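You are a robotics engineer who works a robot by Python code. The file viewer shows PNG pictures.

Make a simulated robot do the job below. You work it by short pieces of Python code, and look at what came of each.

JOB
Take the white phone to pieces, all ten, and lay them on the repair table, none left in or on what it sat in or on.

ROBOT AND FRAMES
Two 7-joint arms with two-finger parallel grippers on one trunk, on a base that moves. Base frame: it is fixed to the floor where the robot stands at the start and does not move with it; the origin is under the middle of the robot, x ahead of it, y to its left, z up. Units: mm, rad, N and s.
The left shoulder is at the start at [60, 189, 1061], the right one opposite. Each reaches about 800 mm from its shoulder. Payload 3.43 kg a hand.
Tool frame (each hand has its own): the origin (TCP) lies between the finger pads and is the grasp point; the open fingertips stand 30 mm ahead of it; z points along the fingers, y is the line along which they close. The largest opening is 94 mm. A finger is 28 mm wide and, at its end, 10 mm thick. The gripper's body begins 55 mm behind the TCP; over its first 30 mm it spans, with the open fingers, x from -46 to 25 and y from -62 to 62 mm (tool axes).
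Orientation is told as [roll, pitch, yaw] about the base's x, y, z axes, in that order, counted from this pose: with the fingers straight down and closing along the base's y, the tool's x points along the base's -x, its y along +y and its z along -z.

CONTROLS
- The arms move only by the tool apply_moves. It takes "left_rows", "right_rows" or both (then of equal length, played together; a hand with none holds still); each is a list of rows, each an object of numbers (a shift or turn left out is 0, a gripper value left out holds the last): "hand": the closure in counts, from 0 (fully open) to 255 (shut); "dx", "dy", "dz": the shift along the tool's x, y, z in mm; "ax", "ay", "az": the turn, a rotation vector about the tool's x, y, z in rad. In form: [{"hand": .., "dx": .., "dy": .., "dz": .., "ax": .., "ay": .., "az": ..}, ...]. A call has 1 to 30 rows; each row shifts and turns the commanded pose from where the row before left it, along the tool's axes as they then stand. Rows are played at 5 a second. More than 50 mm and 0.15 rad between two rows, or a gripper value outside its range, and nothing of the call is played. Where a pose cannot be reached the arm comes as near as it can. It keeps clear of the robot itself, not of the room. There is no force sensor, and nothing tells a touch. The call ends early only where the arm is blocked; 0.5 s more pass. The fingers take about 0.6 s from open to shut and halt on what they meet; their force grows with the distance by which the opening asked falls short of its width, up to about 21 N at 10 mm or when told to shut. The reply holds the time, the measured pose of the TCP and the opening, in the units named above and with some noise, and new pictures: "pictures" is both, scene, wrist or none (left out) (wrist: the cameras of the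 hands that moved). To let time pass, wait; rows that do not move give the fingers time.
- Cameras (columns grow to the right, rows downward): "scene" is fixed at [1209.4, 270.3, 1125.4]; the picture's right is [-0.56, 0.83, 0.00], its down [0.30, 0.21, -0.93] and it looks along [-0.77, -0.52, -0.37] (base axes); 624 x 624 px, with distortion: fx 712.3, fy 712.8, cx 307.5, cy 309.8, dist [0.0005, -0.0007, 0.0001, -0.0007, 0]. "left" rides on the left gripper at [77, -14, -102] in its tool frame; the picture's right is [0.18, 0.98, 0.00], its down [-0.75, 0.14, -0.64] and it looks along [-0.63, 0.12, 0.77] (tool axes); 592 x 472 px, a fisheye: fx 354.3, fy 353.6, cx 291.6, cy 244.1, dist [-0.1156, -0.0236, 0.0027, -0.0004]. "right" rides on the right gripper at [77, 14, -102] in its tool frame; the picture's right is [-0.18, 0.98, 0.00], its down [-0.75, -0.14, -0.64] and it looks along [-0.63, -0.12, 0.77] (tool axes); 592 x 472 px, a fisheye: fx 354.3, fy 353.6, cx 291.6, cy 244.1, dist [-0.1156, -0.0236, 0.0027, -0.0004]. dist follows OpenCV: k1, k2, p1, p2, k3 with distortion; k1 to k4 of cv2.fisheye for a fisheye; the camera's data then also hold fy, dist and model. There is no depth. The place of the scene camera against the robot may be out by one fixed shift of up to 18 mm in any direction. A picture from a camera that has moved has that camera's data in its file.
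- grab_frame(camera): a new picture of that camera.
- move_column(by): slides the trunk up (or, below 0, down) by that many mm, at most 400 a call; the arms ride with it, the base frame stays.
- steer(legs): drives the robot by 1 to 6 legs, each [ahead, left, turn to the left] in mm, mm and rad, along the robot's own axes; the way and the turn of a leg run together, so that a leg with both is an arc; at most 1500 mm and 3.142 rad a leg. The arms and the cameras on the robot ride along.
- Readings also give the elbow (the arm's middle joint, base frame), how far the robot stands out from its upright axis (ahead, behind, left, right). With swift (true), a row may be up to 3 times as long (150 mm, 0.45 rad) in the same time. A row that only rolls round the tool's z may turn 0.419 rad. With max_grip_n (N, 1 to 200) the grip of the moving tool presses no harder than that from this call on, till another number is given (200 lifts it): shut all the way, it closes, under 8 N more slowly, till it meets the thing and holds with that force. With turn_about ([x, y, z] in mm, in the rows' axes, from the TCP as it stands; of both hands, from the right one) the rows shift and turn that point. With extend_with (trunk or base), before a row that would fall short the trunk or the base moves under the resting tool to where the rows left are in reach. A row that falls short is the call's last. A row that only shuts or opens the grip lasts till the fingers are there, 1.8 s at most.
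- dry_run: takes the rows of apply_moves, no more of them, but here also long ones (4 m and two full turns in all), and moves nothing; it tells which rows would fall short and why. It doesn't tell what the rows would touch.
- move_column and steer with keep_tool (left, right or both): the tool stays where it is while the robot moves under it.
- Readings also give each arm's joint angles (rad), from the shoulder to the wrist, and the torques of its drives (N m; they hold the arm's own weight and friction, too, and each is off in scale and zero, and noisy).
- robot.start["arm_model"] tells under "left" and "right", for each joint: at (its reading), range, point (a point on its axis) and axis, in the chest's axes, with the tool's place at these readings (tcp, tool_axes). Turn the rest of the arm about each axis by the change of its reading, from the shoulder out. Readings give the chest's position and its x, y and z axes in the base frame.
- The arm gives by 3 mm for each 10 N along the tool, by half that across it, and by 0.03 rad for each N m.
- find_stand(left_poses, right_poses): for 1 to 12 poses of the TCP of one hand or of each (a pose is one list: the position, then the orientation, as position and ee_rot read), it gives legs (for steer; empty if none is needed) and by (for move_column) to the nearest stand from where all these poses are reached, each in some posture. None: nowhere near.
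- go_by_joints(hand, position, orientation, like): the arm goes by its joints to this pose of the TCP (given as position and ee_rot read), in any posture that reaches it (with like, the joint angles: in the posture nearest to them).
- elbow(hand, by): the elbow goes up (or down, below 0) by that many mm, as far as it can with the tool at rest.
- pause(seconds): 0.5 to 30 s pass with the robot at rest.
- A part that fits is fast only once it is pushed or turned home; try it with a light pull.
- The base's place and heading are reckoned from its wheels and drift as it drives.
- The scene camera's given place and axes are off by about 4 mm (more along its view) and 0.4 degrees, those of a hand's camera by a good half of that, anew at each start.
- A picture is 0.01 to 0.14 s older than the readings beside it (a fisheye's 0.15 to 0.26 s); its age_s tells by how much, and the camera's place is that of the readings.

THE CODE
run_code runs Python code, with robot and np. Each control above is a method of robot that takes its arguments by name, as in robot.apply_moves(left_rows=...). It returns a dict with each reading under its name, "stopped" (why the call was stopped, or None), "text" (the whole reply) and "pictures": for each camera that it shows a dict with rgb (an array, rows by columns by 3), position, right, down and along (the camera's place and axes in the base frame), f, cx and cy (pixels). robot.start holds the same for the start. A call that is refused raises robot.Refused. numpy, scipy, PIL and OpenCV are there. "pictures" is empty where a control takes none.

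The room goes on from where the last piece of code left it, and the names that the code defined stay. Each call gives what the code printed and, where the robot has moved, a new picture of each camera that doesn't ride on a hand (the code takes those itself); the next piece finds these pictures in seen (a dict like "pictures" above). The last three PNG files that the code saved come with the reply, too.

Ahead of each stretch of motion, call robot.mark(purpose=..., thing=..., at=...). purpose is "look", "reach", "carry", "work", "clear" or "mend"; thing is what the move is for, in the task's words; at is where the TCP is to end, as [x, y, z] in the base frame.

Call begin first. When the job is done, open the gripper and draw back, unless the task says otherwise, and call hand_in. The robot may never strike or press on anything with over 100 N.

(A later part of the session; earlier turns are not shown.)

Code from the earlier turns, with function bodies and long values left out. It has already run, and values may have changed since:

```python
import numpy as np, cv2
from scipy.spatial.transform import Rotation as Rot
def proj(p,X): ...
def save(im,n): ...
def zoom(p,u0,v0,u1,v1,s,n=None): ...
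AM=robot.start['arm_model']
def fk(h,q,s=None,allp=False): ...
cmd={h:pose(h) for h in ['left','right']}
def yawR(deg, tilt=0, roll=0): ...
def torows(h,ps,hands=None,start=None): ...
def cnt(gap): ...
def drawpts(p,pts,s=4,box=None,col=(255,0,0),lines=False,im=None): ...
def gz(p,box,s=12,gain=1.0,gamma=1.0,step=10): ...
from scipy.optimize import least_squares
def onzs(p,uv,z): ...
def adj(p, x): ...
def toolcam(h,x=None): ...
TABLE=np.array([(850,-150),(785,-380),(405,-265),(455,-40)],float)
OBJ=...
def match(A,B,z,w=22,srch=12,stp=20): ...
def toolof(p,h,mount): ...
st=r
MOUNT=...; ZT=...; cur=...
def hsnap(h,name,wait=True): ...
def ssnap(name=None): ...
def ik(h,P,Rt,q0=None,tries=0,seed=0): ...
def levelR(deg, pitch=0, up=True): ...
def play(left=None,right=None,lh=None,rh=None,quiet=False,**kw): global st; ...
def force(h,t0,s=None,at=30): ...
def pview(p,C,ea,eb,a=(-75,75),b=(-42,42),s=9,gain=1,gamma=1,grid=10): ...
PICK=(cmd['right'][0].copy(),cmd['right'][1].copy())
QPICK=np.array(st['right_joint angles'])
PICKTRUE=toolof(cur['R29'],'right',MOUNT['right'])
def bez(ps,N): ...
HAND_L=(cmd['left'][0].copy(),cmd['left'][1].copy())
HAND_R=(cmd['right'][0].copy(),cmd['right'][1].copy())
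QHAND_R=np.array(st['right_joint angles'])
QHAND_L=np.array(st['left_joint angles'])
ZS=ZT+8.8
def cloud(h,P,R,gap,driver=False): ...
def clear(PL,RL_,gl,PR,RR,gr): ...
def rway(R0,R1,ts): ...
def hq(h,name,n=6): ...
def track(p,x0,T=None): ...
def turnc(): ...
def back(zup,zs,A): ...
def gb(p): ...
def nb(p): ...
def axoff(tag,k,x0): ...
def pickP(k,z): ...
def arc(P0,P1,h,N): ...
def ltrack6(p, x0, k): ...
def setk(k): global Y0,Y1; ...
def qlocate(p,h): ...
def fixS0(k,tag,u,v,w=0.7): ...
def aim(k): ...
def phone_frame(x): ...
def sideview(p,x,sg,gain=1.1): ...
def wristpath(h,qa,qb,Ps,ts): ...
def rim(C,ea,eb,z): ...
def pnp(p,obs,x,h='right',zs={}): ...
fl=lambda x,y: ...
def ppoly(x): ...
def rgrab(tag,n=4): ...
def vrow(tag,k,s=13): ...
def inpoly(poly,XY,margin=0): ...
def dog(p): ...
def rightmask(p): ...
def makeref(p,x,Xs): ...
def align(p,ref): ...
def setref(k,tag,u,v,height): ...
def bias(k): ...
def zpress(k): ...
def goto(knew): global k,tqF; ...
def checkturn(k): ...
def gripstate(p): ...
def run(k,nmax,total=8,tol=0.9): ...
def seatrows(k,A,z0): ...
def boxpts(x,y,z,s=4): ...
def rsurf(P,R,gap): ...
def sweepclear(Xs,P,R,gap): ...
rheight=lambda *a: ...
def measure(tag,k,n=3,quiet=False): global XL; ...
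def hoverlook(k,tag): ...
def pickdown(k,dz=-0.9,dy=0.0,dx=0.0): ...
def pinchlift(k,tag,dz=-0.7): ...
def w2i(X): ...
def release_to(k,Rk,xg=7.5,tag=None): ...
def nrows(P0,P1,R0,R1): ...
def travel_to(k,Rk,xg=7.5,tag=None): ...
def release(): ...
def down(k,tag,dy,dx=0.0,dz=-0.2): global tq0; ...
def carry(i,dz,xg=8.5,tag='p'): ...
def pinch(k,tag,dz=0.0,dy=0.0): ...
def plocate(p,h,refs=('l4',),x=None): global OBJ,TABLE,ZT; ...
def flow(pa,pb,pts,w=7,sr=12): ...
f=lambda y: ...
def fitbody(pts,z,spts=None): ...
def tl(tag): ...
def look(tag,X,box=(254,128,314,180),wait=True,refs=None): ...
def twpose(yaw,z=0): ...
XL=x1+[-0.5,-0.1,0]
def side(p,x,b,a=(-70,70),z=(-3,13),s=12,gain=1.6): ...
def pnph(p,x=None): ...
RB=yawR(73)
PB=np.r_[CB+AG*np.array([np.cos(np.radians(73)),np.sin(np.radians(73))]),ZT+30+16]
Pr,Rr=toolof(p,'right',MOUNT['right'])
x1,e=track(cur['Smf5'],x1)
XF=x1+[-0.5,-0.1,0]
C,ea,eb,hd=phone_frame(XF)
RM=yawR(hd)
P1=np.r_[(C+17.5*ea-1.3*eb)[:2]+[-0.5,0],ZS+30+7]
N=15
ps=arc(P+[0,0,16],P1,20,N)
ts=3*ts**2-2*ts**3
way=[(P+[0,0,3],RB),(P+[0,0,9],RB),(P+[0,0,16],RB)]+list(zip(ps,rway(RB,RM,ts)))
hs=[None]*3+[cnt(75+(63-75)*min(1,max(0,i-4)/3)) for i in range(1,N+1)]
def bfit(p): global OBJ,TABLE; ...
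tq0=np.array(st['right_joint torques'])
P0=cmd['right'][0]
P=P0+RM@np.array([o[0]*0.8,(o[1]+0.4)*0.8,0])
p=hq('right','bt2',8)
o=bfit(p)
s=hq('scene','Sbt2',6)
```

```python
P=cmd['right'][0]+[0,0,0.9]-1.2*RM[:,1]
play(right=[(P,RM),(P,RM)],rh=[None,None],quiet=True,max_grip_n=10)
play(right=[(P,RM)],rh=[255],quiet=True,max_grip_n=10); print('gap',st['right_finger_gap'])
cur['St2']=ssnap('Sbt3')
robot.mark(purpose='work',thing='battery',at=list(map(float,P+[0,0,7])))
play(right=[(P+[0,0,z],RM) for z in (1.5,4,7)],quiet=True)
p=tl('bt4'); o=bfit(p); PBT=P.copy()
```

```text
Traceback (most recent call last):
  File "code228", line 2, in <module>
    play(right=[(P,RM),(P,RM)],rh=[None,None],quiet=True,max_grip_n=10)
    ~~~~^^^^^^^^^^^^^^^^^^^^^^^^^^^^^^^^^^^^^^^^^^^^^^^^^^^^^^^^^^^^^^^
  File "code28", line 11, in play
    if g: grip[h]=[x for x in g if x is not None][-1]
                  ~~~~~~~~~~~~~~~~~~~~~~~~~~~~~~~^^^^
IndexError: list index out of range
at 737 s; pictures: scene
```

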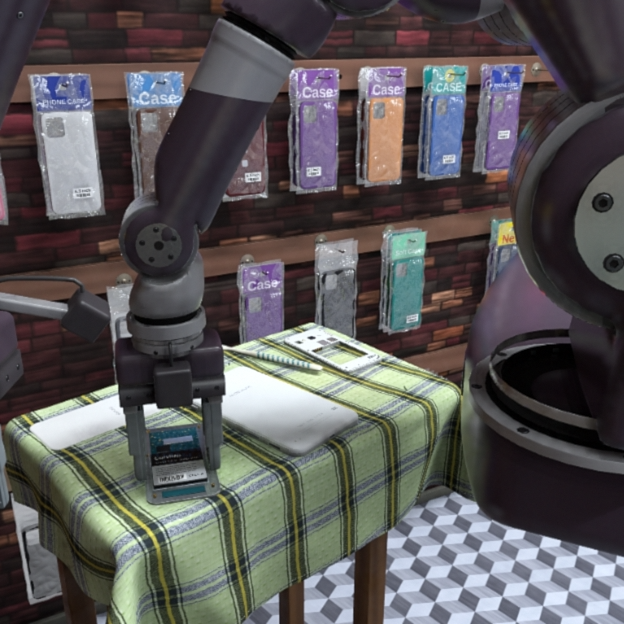

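```python
assert np.allclose(cmd['right'][0],P)
play(right=[(P,RM)],rh=[255],quiet=True,max_grip_n=10); print('gap',st['right_finger_gap'])
cur['St2']=ssnap('Sbt3')
robot.mark(purpose='work',thing='battery',at=list(map(float,P+[0,0,7])))
play(right=[(P+[0,0,z],RM) for z in (1.5,4,7)],quiet=True)
p=tl('bt4'); o=bfit(p); PBT=P.copy()
```

```text
gap 50.0
50.0 [-0.1 -0.1  0.9] [-0.606, 0.803, 0.412, 1.398, -0.009, 0.524, -1.646]
146 res 0.16 battery top centre in tool [ 0.78 -0.06 28.6 ] its long axis in tool [-1.0e+00 -3.0e-04 -6.7e-03]
at 740 s; pictures: scene, c.png, a.png
```

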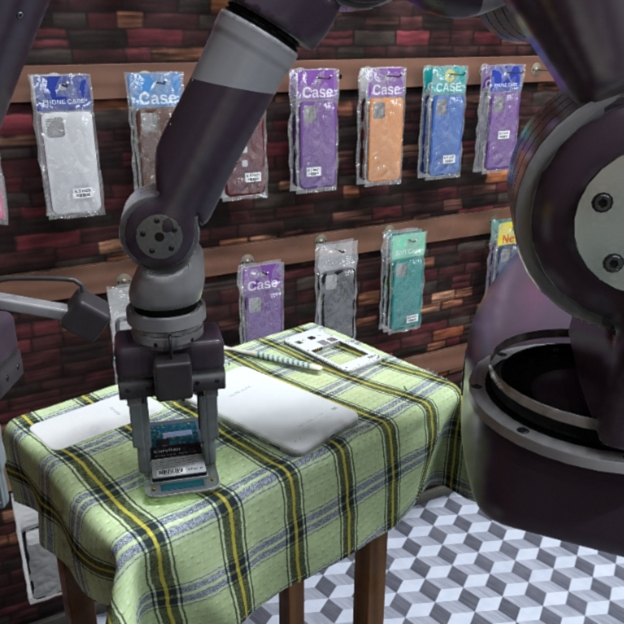

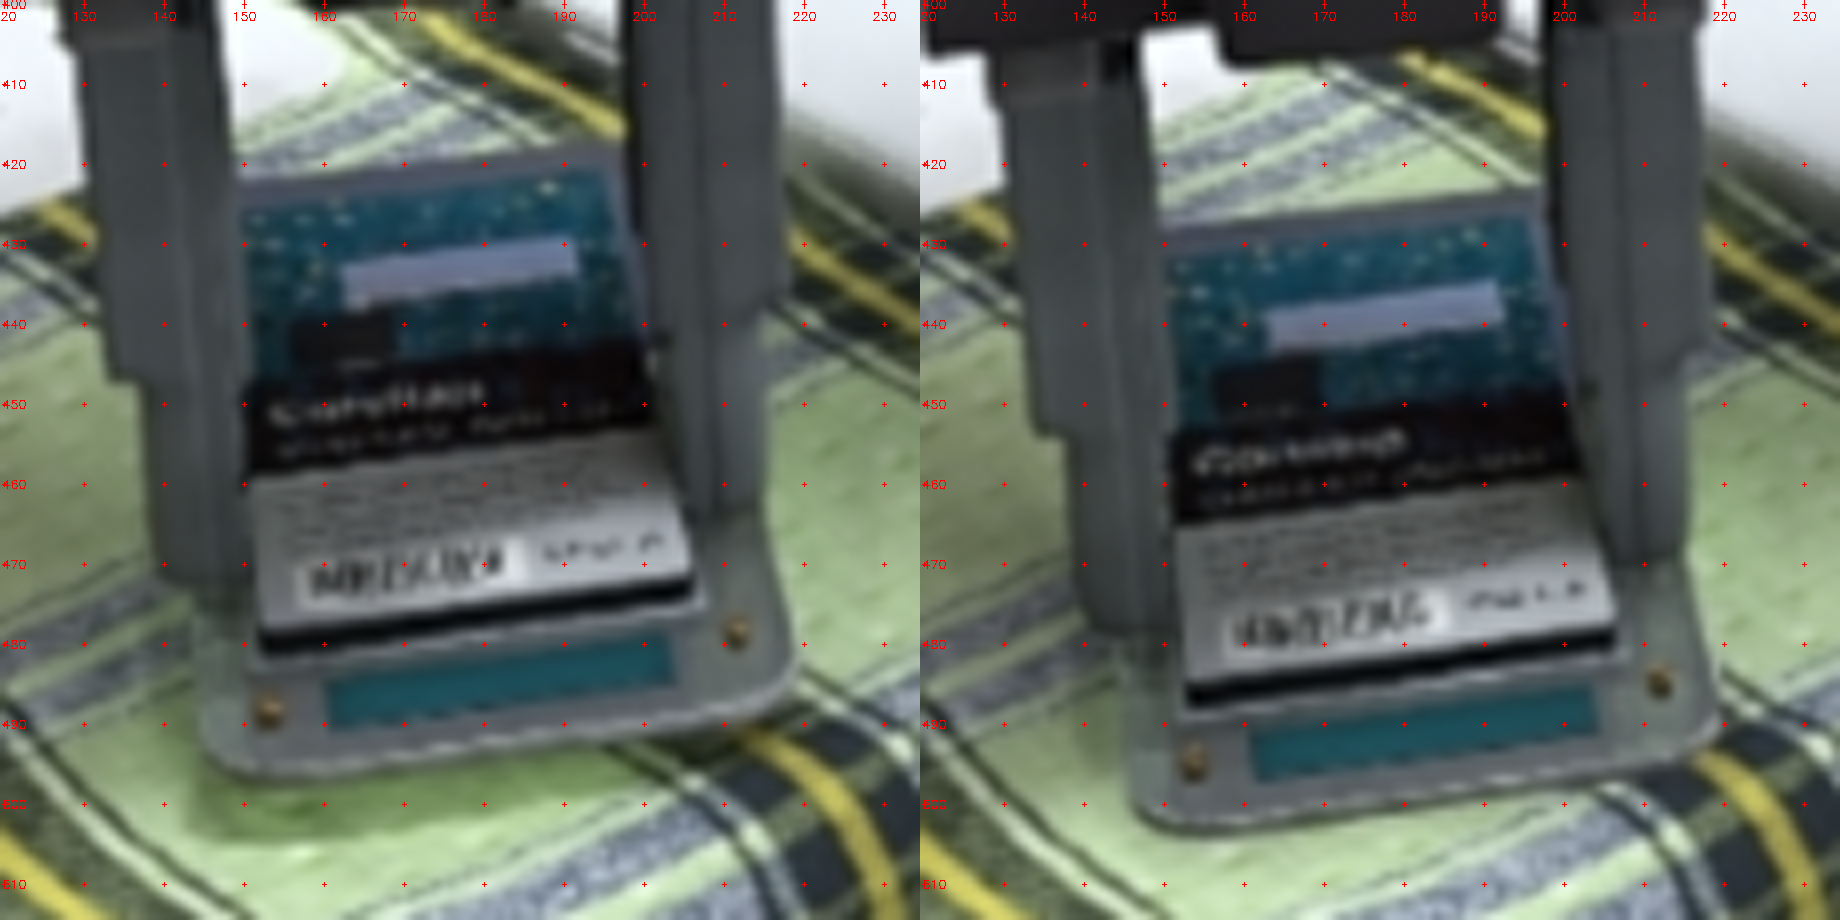

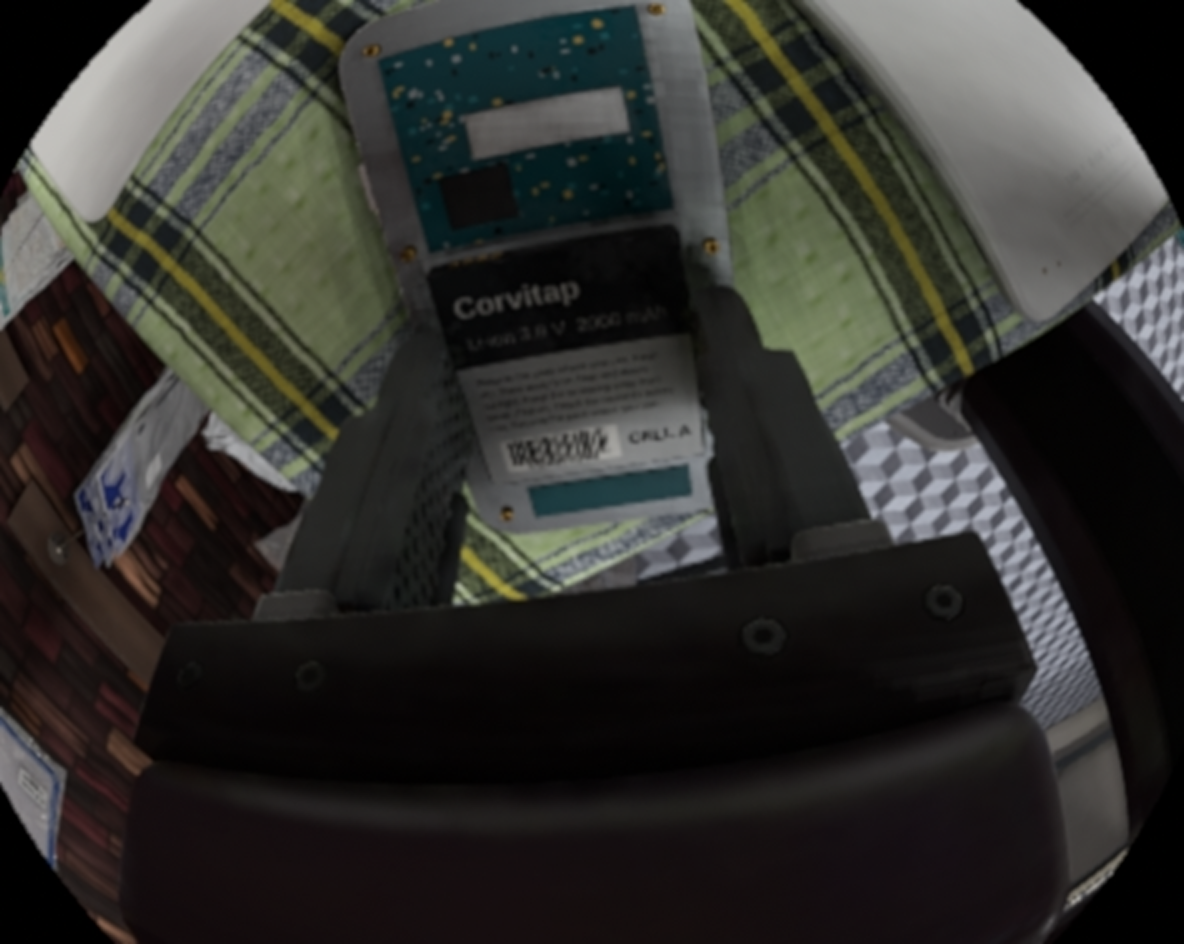

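```python
robot.mark(purpose='mend',thing='battery',at=list(map(float,PBT)))
play(right=[(PBT+[0,0,z],RM) for z in (3.5,1,0,-0.3)],quiet=True); print(force('right',tq0))
play(right=[(PBT+[0,0,-0.3],RM)],rh=[cnt(59)],quiet=True)
import linecache
keys=[k for k in linecache.cache if k.startswith('code')]
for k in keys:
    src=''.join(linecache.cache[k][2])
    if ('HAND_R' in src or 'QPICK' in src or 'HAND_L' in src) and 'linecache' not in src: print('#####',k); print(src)
```

```text
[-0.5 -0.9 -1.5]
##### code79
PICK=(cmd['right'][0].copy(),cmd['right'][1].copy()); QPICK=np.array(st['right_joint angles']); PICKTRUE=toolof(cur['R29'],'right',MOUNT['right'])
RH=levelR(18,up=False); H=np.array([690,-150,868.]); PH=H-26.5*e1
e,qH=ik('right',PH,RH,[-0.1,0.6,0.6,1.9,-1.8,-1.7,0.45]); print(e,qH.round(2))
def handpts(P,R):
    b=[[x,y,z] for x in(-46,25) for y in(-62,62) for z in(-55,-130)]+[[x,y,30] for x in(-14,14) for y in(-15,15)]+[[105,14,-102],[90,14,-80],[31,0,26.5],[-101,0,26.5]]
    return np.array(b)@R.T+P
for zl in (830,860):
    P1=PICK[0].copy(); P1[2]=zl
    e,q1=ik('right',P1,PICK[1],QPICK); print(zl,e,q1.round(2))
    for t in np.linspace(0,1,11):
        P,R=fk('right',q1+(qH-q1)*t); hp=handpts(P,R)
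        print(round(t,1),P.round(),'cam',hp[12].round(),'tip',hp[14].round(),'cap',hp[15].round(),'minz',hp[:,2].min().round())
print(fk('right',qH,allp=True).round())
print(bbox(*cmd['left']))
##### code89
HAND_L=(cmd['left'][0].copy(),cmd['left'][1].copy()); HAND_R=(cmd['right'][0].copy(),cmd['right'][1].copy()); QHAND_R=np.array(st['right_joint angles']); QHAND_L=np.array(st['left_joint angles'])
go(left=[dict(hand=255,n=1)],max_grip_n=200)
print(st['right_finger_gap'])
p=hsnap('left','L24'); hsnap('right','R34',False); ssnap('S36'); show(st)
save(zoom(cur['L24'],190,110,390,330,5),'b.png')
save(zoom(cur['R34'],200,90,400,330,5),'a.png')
at 742 s; pictures: scene
```

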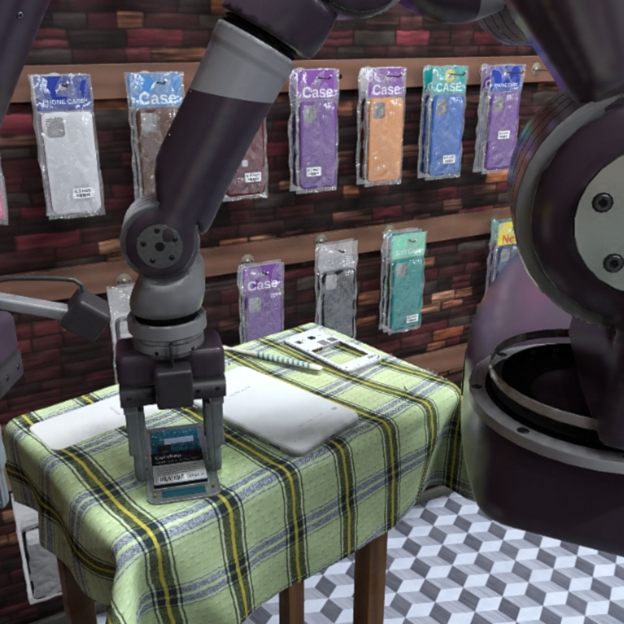

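```python
save(np.vstack([np.hstack([cur[k]['rgb'] for k in ('R28','R29','R30')]),np.hstack([cur[k]['rgb'] for k in ('R33','R34','L24')])]),'a.png')
save(np.hstack([cur[k]['rgb'] for k in ('S31','S34','S36')]),'b.png')
print(HAND_L,HAND_R,QHAND_L,QHAND_R,PICK,QPICK,PICKTRUE,cmd['left'],st['left_joint angles'],sep='\n')
```

```text
(array([ 687.44860815, -150.24121221,  914.8       ]), array([[-0.30873796,  0.95055224,  0.03363503],
       [ 0.95100249,  0.30911463, -0.00651193],
       [-0.016587  ,  0.02997652, -0.99941297]]))
(array([ 664.79700232, -158.18895035,  870.        ]), array([[-0.        , -0.30901699,  0.95105652],
       [-0.        ,  0.95105652,  0.30901699],
       [-1.        ,  0.        , -0.        ]]))
[-0.597  0.586 -0.119  2.007 -0.051  0.675  0.822]
[ 0.159  0.983  0.436  1.578 -1.909 -1.621  0.134]
(array([ 558.6, -154.3,  761.7]), array([[ 0.18051915,  0.98357147,  0.        ],
       [ 0.98357147, -0.18051915,  0.        ],
       [ 0.        ,  0.        , -1.        ]]))
[-0.127  0.576  0.456  1.972 -0.023  0.141  0.463]
(array([ 557.91881934, -155.0030567 ,  762.01929026]), array([[ 1.76955388e-01,  9.84218819e-01, -3.25899921e-04],
       [ 9.84218821e-01, -1.76955261e-01,  3.84367519e-04],
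       [ 3.20632040e-04, -3.88772739e-04, -9.99999873e-01]]))
(array([ 985., -165.,  850.]), array([[-0.52188042,  0.85301866,  0.        ],
       [ 0.85301866,  0.52188042,  0.        ],
       [ 0.        ,  0.        , -1.        ]]))
[0.215, 0.393, 0.599, 1.588, -0.003, 0.56, 0.202]
at 742 s; pictures: a.png, b.png
```

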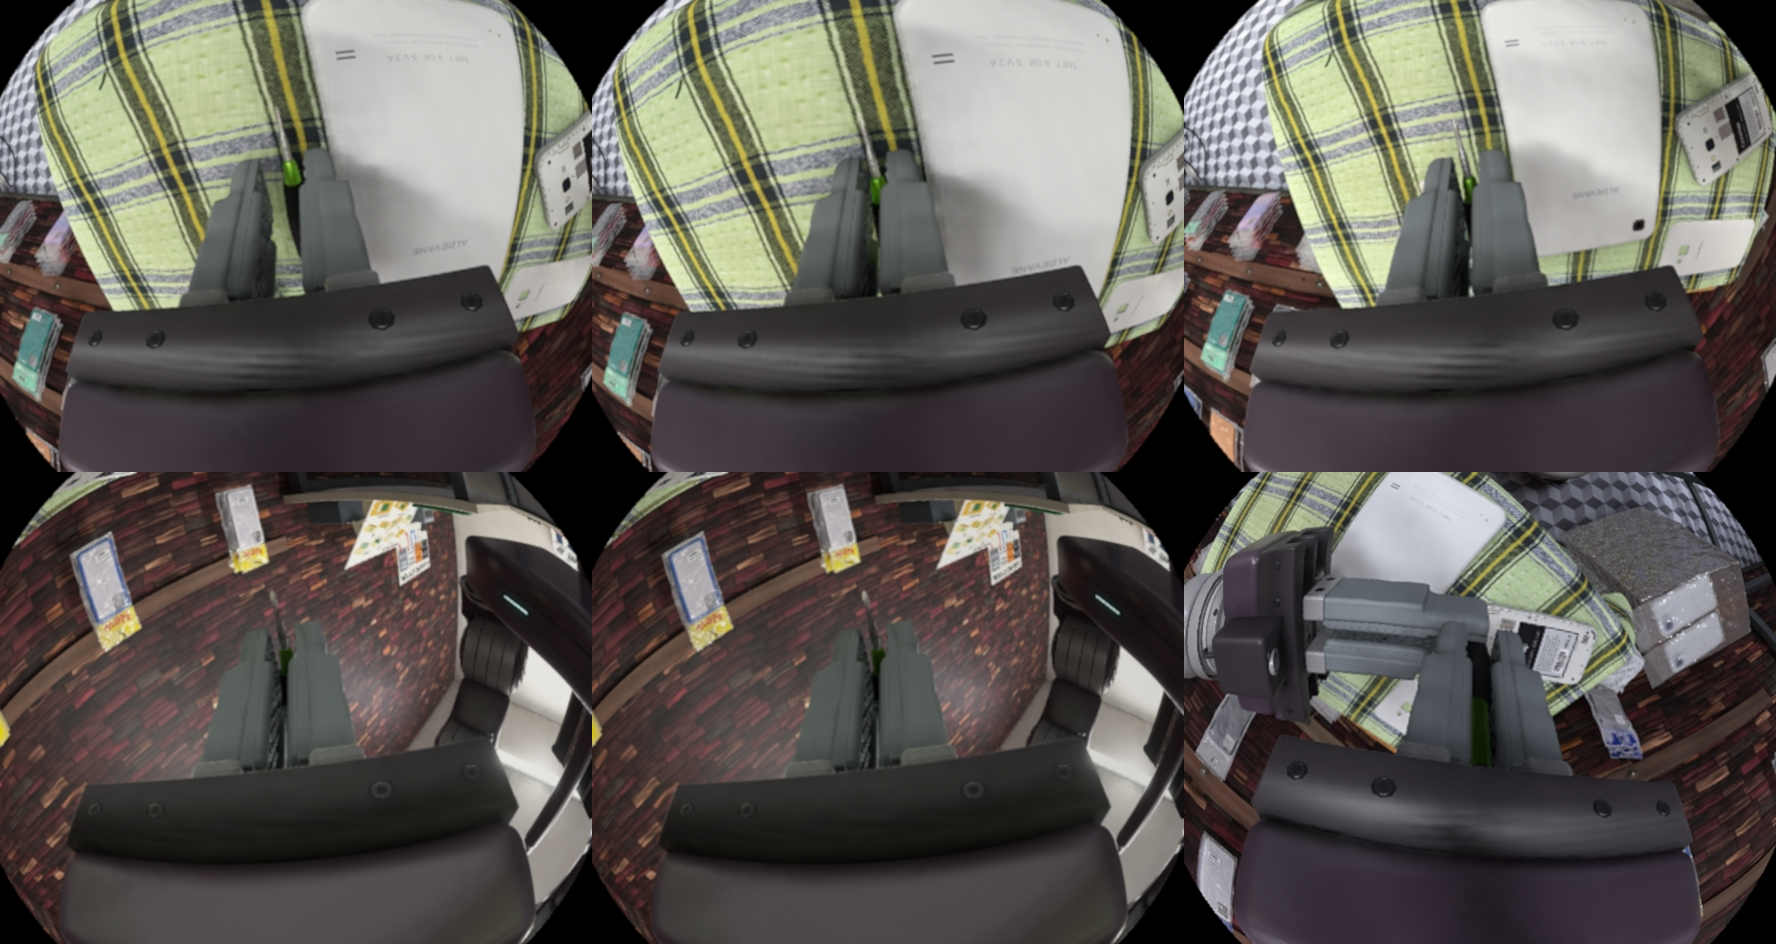

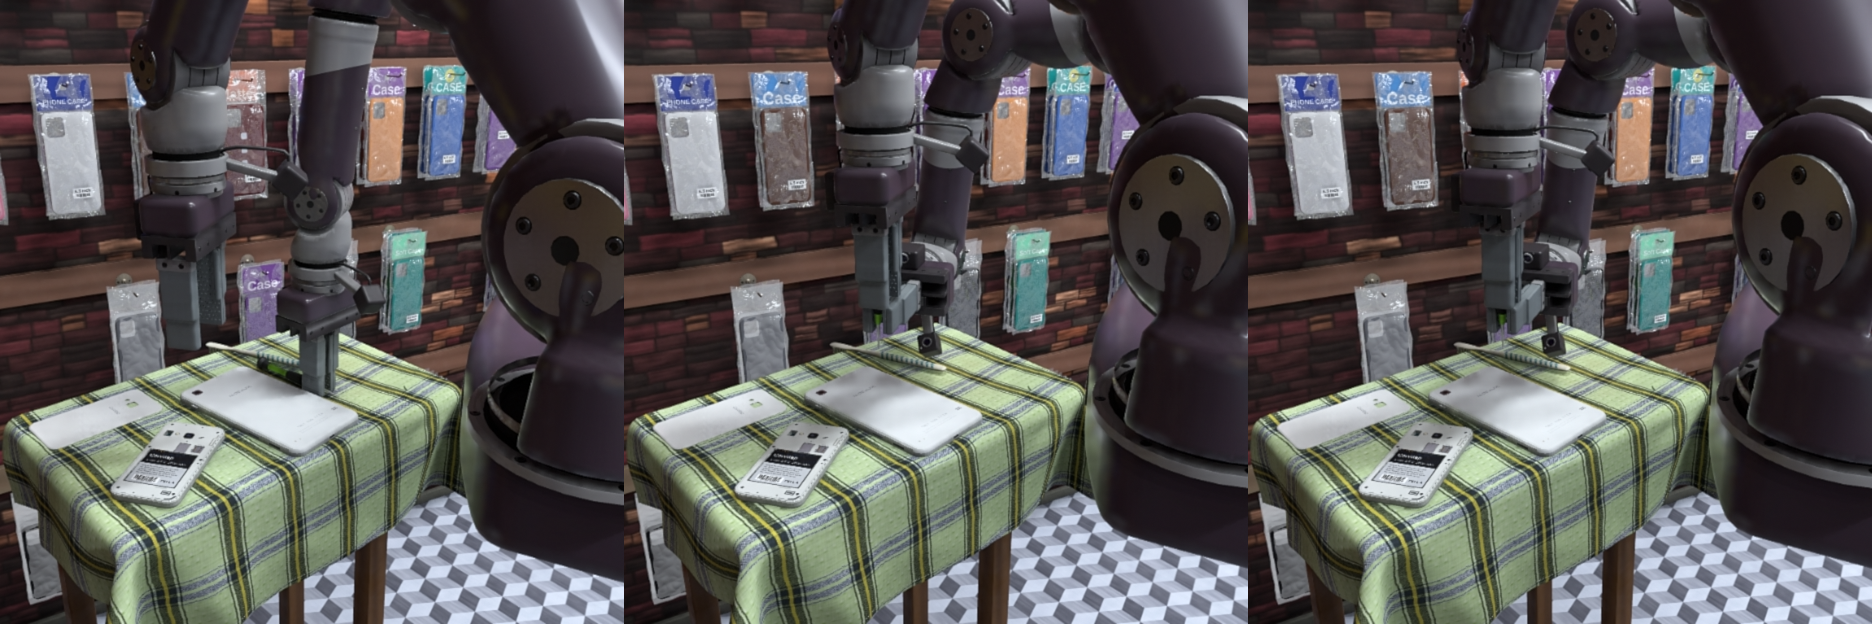

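```python
C,ea,eb,hd=phone_frame(XF); qL=np.array(st['left_joint angles']); print(fk('left',qL,allp=True).round())
def sols(h,P,R,tries=14):
    out=[]
    for e,q in ik(h,P,R,None,tries):
        if e<0.5:
            key=(q[5]>0,round(q[4]/1.2))
            if key not in [k for k,_ in out]: out.append((key,q))
    return [q.round(2) for _,q in out]
print('hold')
for hh,pit in [(hd+180,30),(hd+180,40),(hd+180,50),(200,40),(hd+90,40),(hd+90,50)]:
    for up in (True,False):
        R=levelR(hh,pit,up); T=np.r_[(C+42*ea)[:2],ZT+3]; P=T-R@np.array([-14 if up else 14,0,30])
        print(round(hh),pit,up,sols('left',P,R,8))
print('handover')
for hh in (185,205,227,250):
    R=levelR(hh,0,True); Hh=np.array([770,-230,815.]); P=Hh-45*R[:,2]
    print(hh,sols('left',P,R,8))
```

```text
[[ 855.  197.  963.]
 [ 855.  197. 1063.]
 [ 876.  139. 1210.]
 [ 928.   -3. 1268.]
 [ 954.  -74. 1213.]
 [ 987. -166. 1057.]
 [ 987. -166.  987.]
 [ 987. -166.  852.]]
hold
227 30 True [array([ 0.18,  0.78,  0.85,  1.79, -0.95, -1.2 ,  2.88])]
227 30 False [array([ 0.18,  0.61,  1.11,  1.6 , -0.98, -1.14, -0.18])]
227 40 True [array([0.09, 0.25, 1.44, 1.4 , 2.14, 0.84, 0.05]), array([ 0.09,  0.96,  0.35,  2.15, -0.8 , -1.08,  2.84])]
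227 40 False [array([ 0.09,  0.48,  1.1 ,  1.65, -0.91, -0.93, -0.1 ]), array([0.09, 0.57, 0.97, 1.75, 2.26, 0.96, 2.99])]
227 50 True [array([-0.01,  0.13,  1.46,  1.38,  2.08,  0.6 ,  0.23]), array([-0.01,  0.79,  0.44,  2.09, -0.73, -0.83,  2.95])]
227 50 False [array([-0.01,  0.48,  0.94,  1.76, -0.83, -0.72, -0.05]), array([-0.01,  0.76,  0.5 ,  2.05,  2.4 ,  0.82,  2.96])]
200 40 True [array([0.18, 0.62, 0.94, 1.46, 1.51, 0.87, 0.15]), array([ 0.18,  0.63,  0.92,  1.48, -1.63, -0.87, -3.  ])]
200 40 False [array([ 0.18,  0.74,  0.72,  1.63, -1.58, -0.87,  0.06]), array([ 0.18,  0.63,  0.92,  1.48,  1.52,  0.87, -3.  ])]
137 40 True [array([-0.  ,  1.34, -0.07,  1.35, -2.61, -1.3 , -2.81])]
137 40 False [array([-0.  ,  1.24,  0.16,  1.21, -2.61, -1.32,  0.35])]
137 50 True [array([-0.04,  1.2 , -0.02,  1.51, -2.63, -1.07, -2.8 ])]
137 50 False [array([-0.04,  1.13,  0.12,  1.43, -2.63, -1.08,  0.35])]
handover
185 [array([ 0.25,  1.48, -0.02,  1.37, -1.86, -1.66, -2.84])]
205 [array([ 0.28,  0.99,  0.82,  1.19, -1.55, -1.57, -3.  ])]
227 [array([ 0.21,  0.99,  0.77,  1.6 , -1.1 , -1.67,  2.95])]
250 [array([-0.13,  0.98,  0.87,  1.73, -0.39, -1.98,  2.98])]
at 742 s; pictures: none, as the robot has not moved
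```

```python
qR=np.array(st['right_joint angles']); print(qR)
def vee(h,p,Hh,zl=46.9,zr=26.3):
    RR=levelR(h-180,90-p,up=False); d=RR[:,0]
    RL_=np.array([RR[:,1],RR[:,2],d]).T
    assert np.linalg.det(RL_)>0
    return (Hh-zl*d-RL_@np.array([-0.7,-0.4,0]),RL_),(Hh-zr*RR[:,2],RR)
print((HAND_R[1].T@HAND_L[1]).round(2),(lambda L,R:(R[1].T@L[1]).round(2))(*vee(215,45,np.array([780,-200,820.]))))
def ikj3(h,P,R,q0):
    rg=np.array(AM[h]['range']); q0=np.array(q0,float)
    f=lambda q:(lambda p,r:np.r_[p-P,200*Rot.from_matrix(r@R.T).as_rotvec(),0.5*(q[2]-q0[2])])(*fk(h,q))
    s=least_squares(f,np.clip(q0,rg[:,0]+1e-3,rg[:,1]-1e-3),bounds=(rg[:,0],rg[:,1]),max_nfev=60); return np.linalg.norm(s.fun[:6]).round(1),s.x.round(2)
for h in (195,210,227):
    for p in (45,52):
        for Hh in ([780,-200,815.],[740,-230,815.]):
            L,R=vee(h,p,np.array(Hh))
            print(h,p,Hh,'L',*ikj3('left',*L,[0.1,0.5,0.7,1.6,1.6,0.7,-1.4]),'R',*ikj3('right',*R,[-0.4,0.7,0.5,1.5,-1.4,0.8,0]),*ikj3('right',*R,[-0.4,0.7,0.5,1.5,1.4,0.8,-2.5]))
```

```text
[-0.606  0.824  0.415  1.386 -0.007  0.517 -1.646]
[[ 0.02 -0.03  1.  ]
 [ 1.    0.   -0.02]
 [ 0.    1.    0.03]] [[0. 0. 1.]
 [1. 0. 0.]
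 [0. 1. 0.]]
195 45 [780, -200, 815.0] L 0.0 [ 0.14  0.48  0.7   1.59  1.22  0.85 -1.07] R 0.0 [-0.22  0.71  0.5   1.48 -1.91 -0.85  0.62] 0.0 [-0.22  0.71  0.5   1.48  1.23  0.85 -2.52]
195 45 [740, -230, 815.0] L 0.0 [ 0.02  0.52  0.7   1.49  1.26  0.83 -0.97] R 0.0 [-0.11  0.75  0.5   1.39 -2.04 -0.92  0.66] 0.0 [-0.1   0.75  0.5   1.39  1.1   0.92 -2.48]
195 52 [780, -200, 815.0] L 0.0 [ 0.07  0.42  0.7   1.61  1.13  0.75 -0.93] R 0.0 [-0.17  0.77  0.5   1.46 -1.84 -0.96  0.51] 0.0 [-0.17  0.77  0.5   1.46  1.3   0.96 -2.63]
195 52 [740, -230, 815.0] L 0.0 [-0.04  0.46  0.7   1.49  1.14  0.73 -0.81] R 0.0 [-0.06  0.81  0.5   1.36 -1.97 -1.02  0.57] 5.9 [-0.07  1.14 -0.21  1.82  1.24  0.96 -2.67]
210 45 [780, -200, 815.0] L 0.0 [ 0.12  0.41  0.7   1.8   1.6   0.75 -1.24] R 0.0 [-0.22  0.8   0.5   1.24 -2.19 -1.03  0.7 ] 3.5 [-0.22  1.13 -0.21  1.71  1.01  0.96 -2.53]
210 45 [740, -230, 815.0] L 0.0 [-0.02  0.44  0.7   1.7   1.66  0.71 -1.15] R 0.0 [-0.12  0.84  0.5   1.14 -2.28 -1.11  0.71] 14.4 [-0.13  1.14 -0.21  1.69  0.94  0.96 -2.54]
210 52 [780, -200, 815.0] L 0.0 [ 0.05  0.35  0.7   1.79  1.5   0.62 -1.06] R 0.0 [-0.18  0.87  0.5   1.2  -2.12 -1.13  0.63] 20.7 [-0.2   1.15 -0.21  1.76  1.12  0.96 -2.65]
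210 52 [740, -230, 815.0] L 0.0 [-0.08  0.39  0.7   1.67  1.52  0.58 -0.93] R 0.0 [-0.08  0.91  0.5   1.08 -2.21 -1.22  0.66] 31.5 [-0.11  1.15 -0.22  1.73  1.04  0.96 -2.65]
227 45 [780, -200, 815.0] L 0.0 [ 0.04  0.36  0.7   1.99  2.14  0.73 -1.47] R 0.0 [-0.25  0.93  0.5   0.94 -2.41 -1.27  0.72] 32.8 [-0.27  1.14 -0.22  1.65  0.84  0.96 -2.58]
227 45 [740, -230, 815.0] L 0.0 [-0.11  0.39  0.7   1.89  2.23  0.67 -1.38] R 0.0 [-0.16  0.98  0.5   0.82 -2.47 -1.37  0.72] 42.8 [-0.18  1.14 -0.22  1.64  0.79  0.96 -2.61]
227 52 [780, -200, 815.0] L 0.0 [-0.03  0.3   0.7   1.95  2.06  0.55 -1.29] R 0.0 [-0.22  1.01  0.5   0.85 -2.34 -1.39  0.7 ] 50.1 [-0.25  1.15 -0.22  1.69  0.93  0.96 -2.66]
227 52 [740, -230, 815.0] L 0.0 [-0.16  0.33  0.7   1.83  2.09  0.49 -1.18] R 0.0 [-0.13  1.12  0.34  0.84 -2.4  -1.47  0.68] 60.5 [-0.16  1.15 -0.22  1.67  0.87  0.96 -2.68]
at 742 s; pictures: none, as the robot has not moved
```

```python
HH=np.array([785,-190,812.]); VL,VR=vee(195,44.5,HH)
def sm(t): t=np.clip(t,0,1); return 0.35*t+0.65*(3*t*t-2*t**3)
N=15; P0,R0=cmd['right']; PRp=VR[0]-16*VR[1][:,2]
tip0=P0+30*R0[:,2]; tip1=PRp+30*VR[1][:,2]
tp=[tip0+[0,0,3],tip0+[0,0,9]]+bez([tip0+[0,0,9],tip0+[0,0,50],tip1-45*VR[1][:,2]+[0,0,-10],tip1],N-2); Rs=rway(R0,VR[1],sm((np.arange(1,N+1)-2.5)/(N-4.5)))
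wayR=[(t-30*R[:,2],R) for t,R in zip(tp,Rs)]; gr=[59,59,59]+list(np.linspace(55,22,9))+[22]*3
PL0,RL0=cmd['left']; t0=PL0+76.4*RL0[:,2]; t1=VL[0]+76.4*VL[1][:,2]
tl_=bez([t0,t0+[-40,0,25],t1+[60,12,25],t1],N); Rl_=rway(RL0,VL[1],sm(np.arange(1,N+1)/(N-2))); wayL=[(t-76.4*R[:,2],R) for t,R in zip(tl_,Rl_)]
for (a,b),(c,d),g in zip(wayL,wayR,gr): print(a.round(),c.round(),'clear',round(clear(a,b,11,c,d,g),1),'minz',cloud('left',a,b,11,True)[:,2].min().round(),cloud('right',c,d,g)[:,2].min().round())
print(robot.dry_run(left_rows=torows('left',wayL+[VL]),right_rows=torows('right',wayR+[VR]))['text'])
print(ikj3('left',*VL,[0.1,0.5,0.6,1.6,1.2,0.8,-1]),ikj3('right',*VR,[-0.2,0.7,0.41,1.5,1.2,0.8,-2.5]))
print(max(np.linalg.norm([r['ax'],r['ay'],r['az']]) for r in torows('right',wayR)+torows('left',wayL)))
```

```text
[ 983. -164.  853.] [ 776. -182.  768.] clear 68.3 minz 774.0 738.0
[ 979. -163.  856.] [ 776. -182.  774.] clear 67.7 minz 777.0 744.0
[ 973. -162.  859.] [ 776. -183.  779.] clear 69.5 minz 781.0 749.0
[ 964. -162.  863.] [ 774. -184.  787.] clear 77.1 minz 786.0 755.0
[ 953. -162.  866.] [ 770. -186.  796.] clear 87.5 minz 790.0 763.0
[ 940. -162.  868.] [ 766. -188.  807.] clear 97.1 minz 794.0 773.0
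[ 924. -163.  869.] [ 761. -191.  818.] clear 99.8 minz 797.0 783.0
[ 907. -165.  868.] [ 755. -194.  828.] clear 84.4 minz 800.0 794.0
[ 890. -168.  866.] [ 750. -197.  837.] clear 70.2 minz 801.0 803.0
[ 873. -170.  863.] [ 747. -199.  843.] clear 57.4 minz 801.0 810.0
[ 858. -173.  859.] [ 746. -200.  847.] clear 47.2 minz 800.0 814.0
[ 845. -175.  854.] [ 746. -200.  848.] clear 38.4 minz 797.0 816.0
[ 833. -178.  850.] [ 749. -199.  846.] clear 24.6 minz 795.0 815.0
[ 824. -179.  847.] [ 753. -199.  844.] clear 11.3 minz 792.0 813.0
[ 817. -181.  845.] [ 756. -198.  842.] clear 4.6 minz 789.0 811.0
every row is in reach
(np.float64(0.0), array([ 0.16,  0.53,  0.6 ,  1.7 ,  1.25,  0.85, -1.15])) (np.float64(0.0), array([-0.24,  0.75,  0.41,  1.57,  1.28,  0.82, -2.57]))
0.11943410997180053
at 742 s; pictures: scene
```

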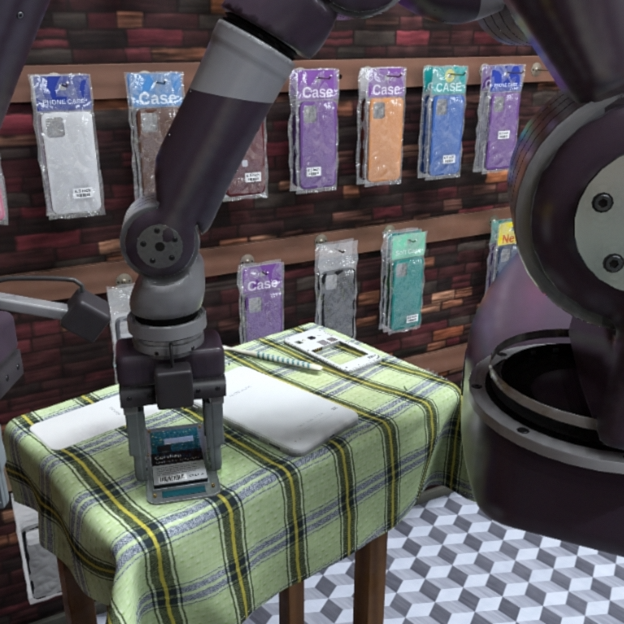

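```python
PRp=VR[0]-19*VR[1][:,2]+2*VR[1][:,0]; tip1=PRp+30*VR[1][:,2]
tp=[tip0+[0,0,3],tip0+[0,0,9]]+bez([tip0+[0,0,9],tip0+[0,0,45],tip1-35*VR[1][:,2]+[0,0,-10],tip1],N-2)
wayR=[(t-30*R[:,2],R) for t,R in zip(tp,Rs)]
print([round(clear(a,b,11,c,d,g),1) for (a,b),(c,d),g in zip(wayL,wayR,gr)])
robot.mark(purpose='carry',thing='screwdriver to the right hand',at=list(map(float,VL[0])))
play(left=wayL,right=wayR,rh=[None]*3+[cnt(g) for g in gr[3:]],max_grip_n=200)
def both(tag):
    p=hsnap('left','L'+tag); p=hq('left','L'+tag,6); q=hsnap('right','R'+tag,False); q=hq('right','R'+tag,6); s=ssnap('S'+tag)
    save(zoom(p,0,0,592,472,2),'a.png'); save(zoom(q,0,0,592,472,2),'b.png'); return p,q,s
p,q,s=both('v1')
```

```text
[np.float64(68.3), np.float64(67.7), np.float64(69.6), np.float64(77.2), np.float64(87.7), np.float64(97.5), np.float64(99.2), np.float64(83.2), np.float64(68.5), np.float64(55.2), np.float64(45.1), np.float64(37.5), np.float64(26.5), np.float64(13.8), np.float64(5.4)]
t 744.9 stopped None {"left joints allow a turn about the tool's z of": [2.094, -4.189], "right joints allow a turn about the tool's z of": [5.585, -0.524]}
left [ 819.6 -180.9  846.6] [-0.798, 0.004, -1.304] gap 11.1 err [ 2.2 -0.3  2. ] [ 0.004 -0.001 -0.006] q [0.169, 0.384, 0.885, 1.487, 1.19, 0.88, -1.059] tq [0.67, -11.56, -8.56, -2.04, 0.3, 0.88, 0.07]
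right [ 752.7 -198.7  844.1] [0.001, -0.775, 0.26] gap 22.3 err [-0.3 -0.1  1.2] [0.    0.002 0.001] q [-0.206, 0.627, 0.59, 1.466, 1.204, 0.843, -2.51] tq [-0.07, -9.09, -7.66, -3.64, 0.43, 0.91, 0.04]
at 745 s; pictures: scene, a.png, b.png
```

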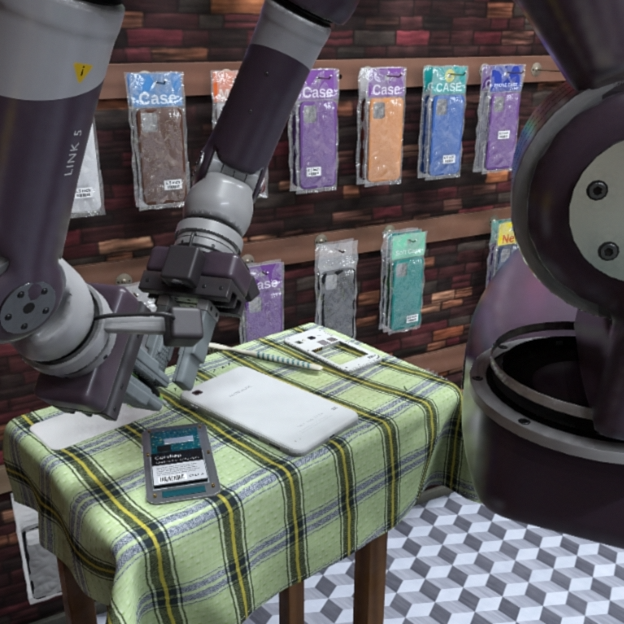

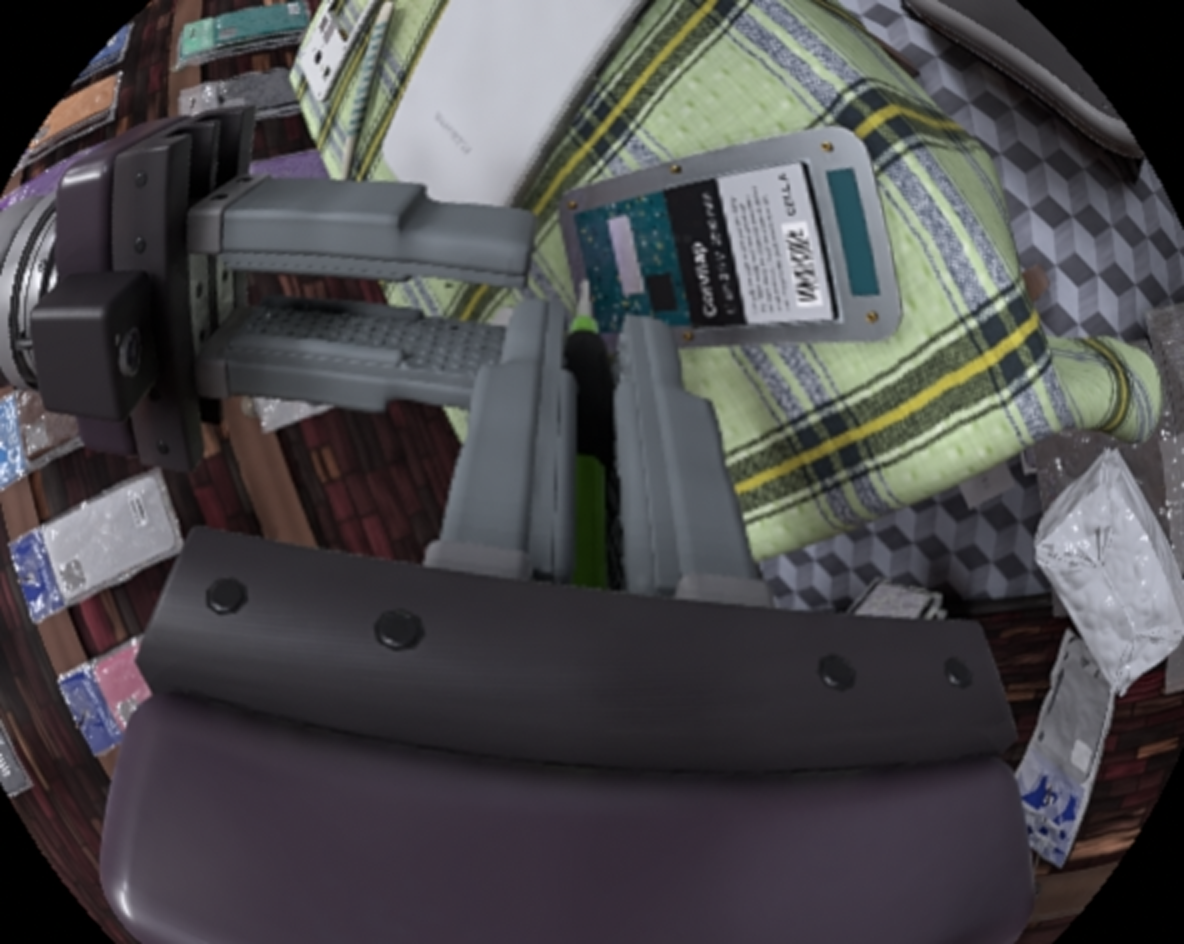

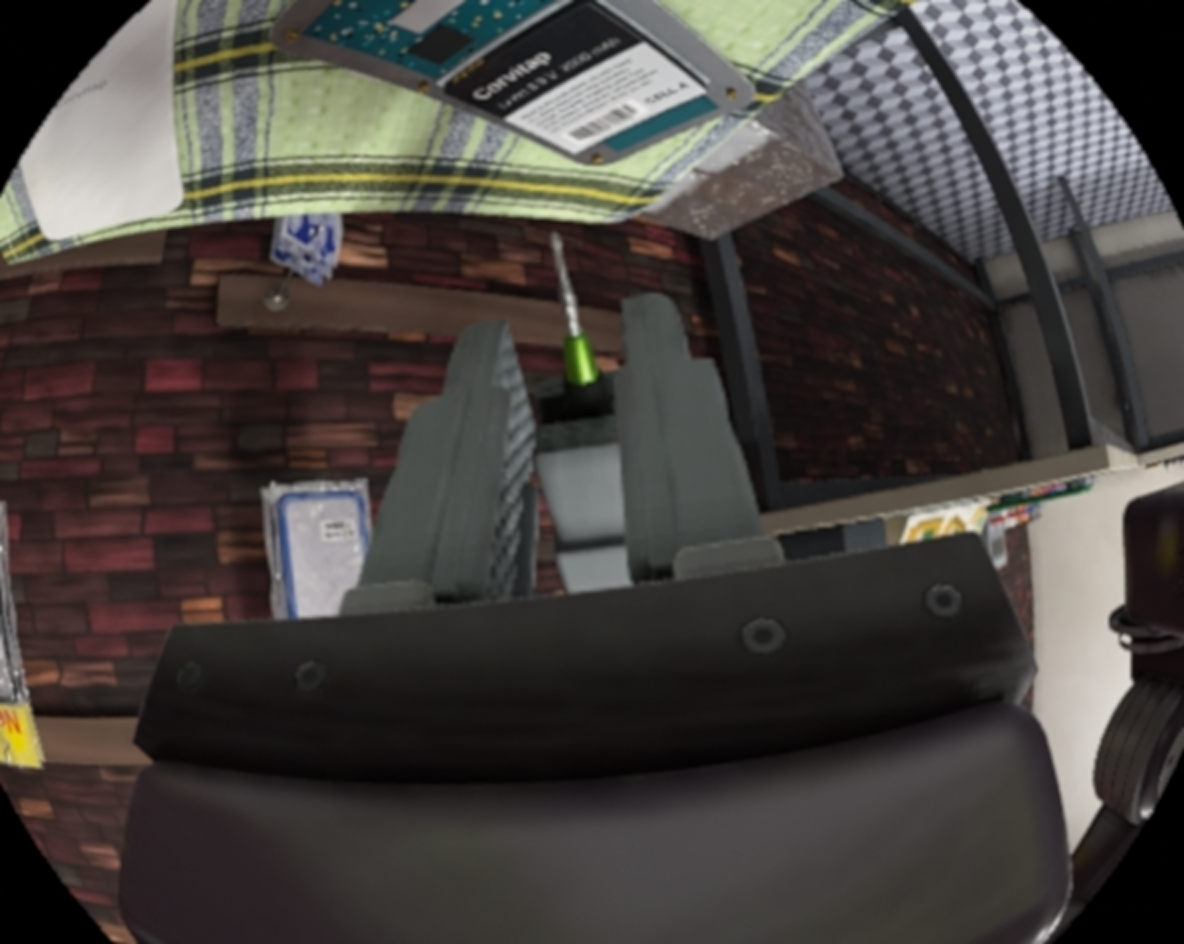

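```python
tcR=toolcam('right',MOUNT['right']); tcL=toolcam('left',MOUNT['left'])
def rel():
    (PL,RL_),(PR,RR)=cmd['left'],cmd['right']
    return (lambda X:(np.array(X,float)@RL_.T+PL-PR)@RR),(lambda X:(np.array(X,float)@RR.T+PR-PL)@RL_)
L2R,R2L=rel()
def ovl(tag):
    L2R,R2L=rel(); g=st['right_finger_gap']/2; gl=st['left_finger_gap']/2
    pr=dict(tcR); pr['rgb']=cur['R'+tag]['rgb']; pl=dict(tcL); pl['rgb']=cur['L'+tag]['rgb']
    D=L2R([[-0.7,-0.4,z] for z in (76.4,52,41,30)]+[[x,-gl-y,30] for x in(-14,14) for y in(0,10)])
    print('driver in right',D[:4].round(1),proj(tcR,D[:4]).round(1))
    a=drawpts(pr,D,8,(245,105,335,235),col=(255,0,255))
    F=R2L([[x,s*(g+t),z] for x in(-14,14) for s in(1,-1) for t in(0,10) for z in(30,10)])
    b=drawpts(pl,F,8,(190,90,330,220),col=(255,0,255))
    save(np.hstack([np.clip(a*1.5,0,255).astype(np.uint8),np.clip(b*1.4,0,255).astype(np.uint8)]),'a.png')
ovl('v1')
for h,n in(('left','Lv1'),('right','Rv1')):
    q=qlocate(cur[n],h); Pr,Rr=toolof(q,h,MOUNT[h]); print(h,q['nloc'],(Pr-cmd[h][0]).round(2),Rot.from_matrix(Rr@cmd[h][1].T).as_rotvec().round(4))
save(gz(cur['Rv1'],(260,105,320,215),9,1.6,1,5),'b.png')
```

```text
driver in right [[ 27.5   0.   45.3]
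 [  3.1   0.   45.3]
 [ -7.9   0.   45.3]
 [-18.9   0.   45.3]] [[276.1 112.3]
 [286.6 160.3]
 [291.  180.5]
 [295.1 199.6]]
left 10 [ 0.86 -0.76  1.32] [0.002  0.0038 0.005 ]
right 0 [-0.68  0.95  0.34] [0.0004 0.0022 0.0005]
at 745 s; pictures: a.png, b.png
```

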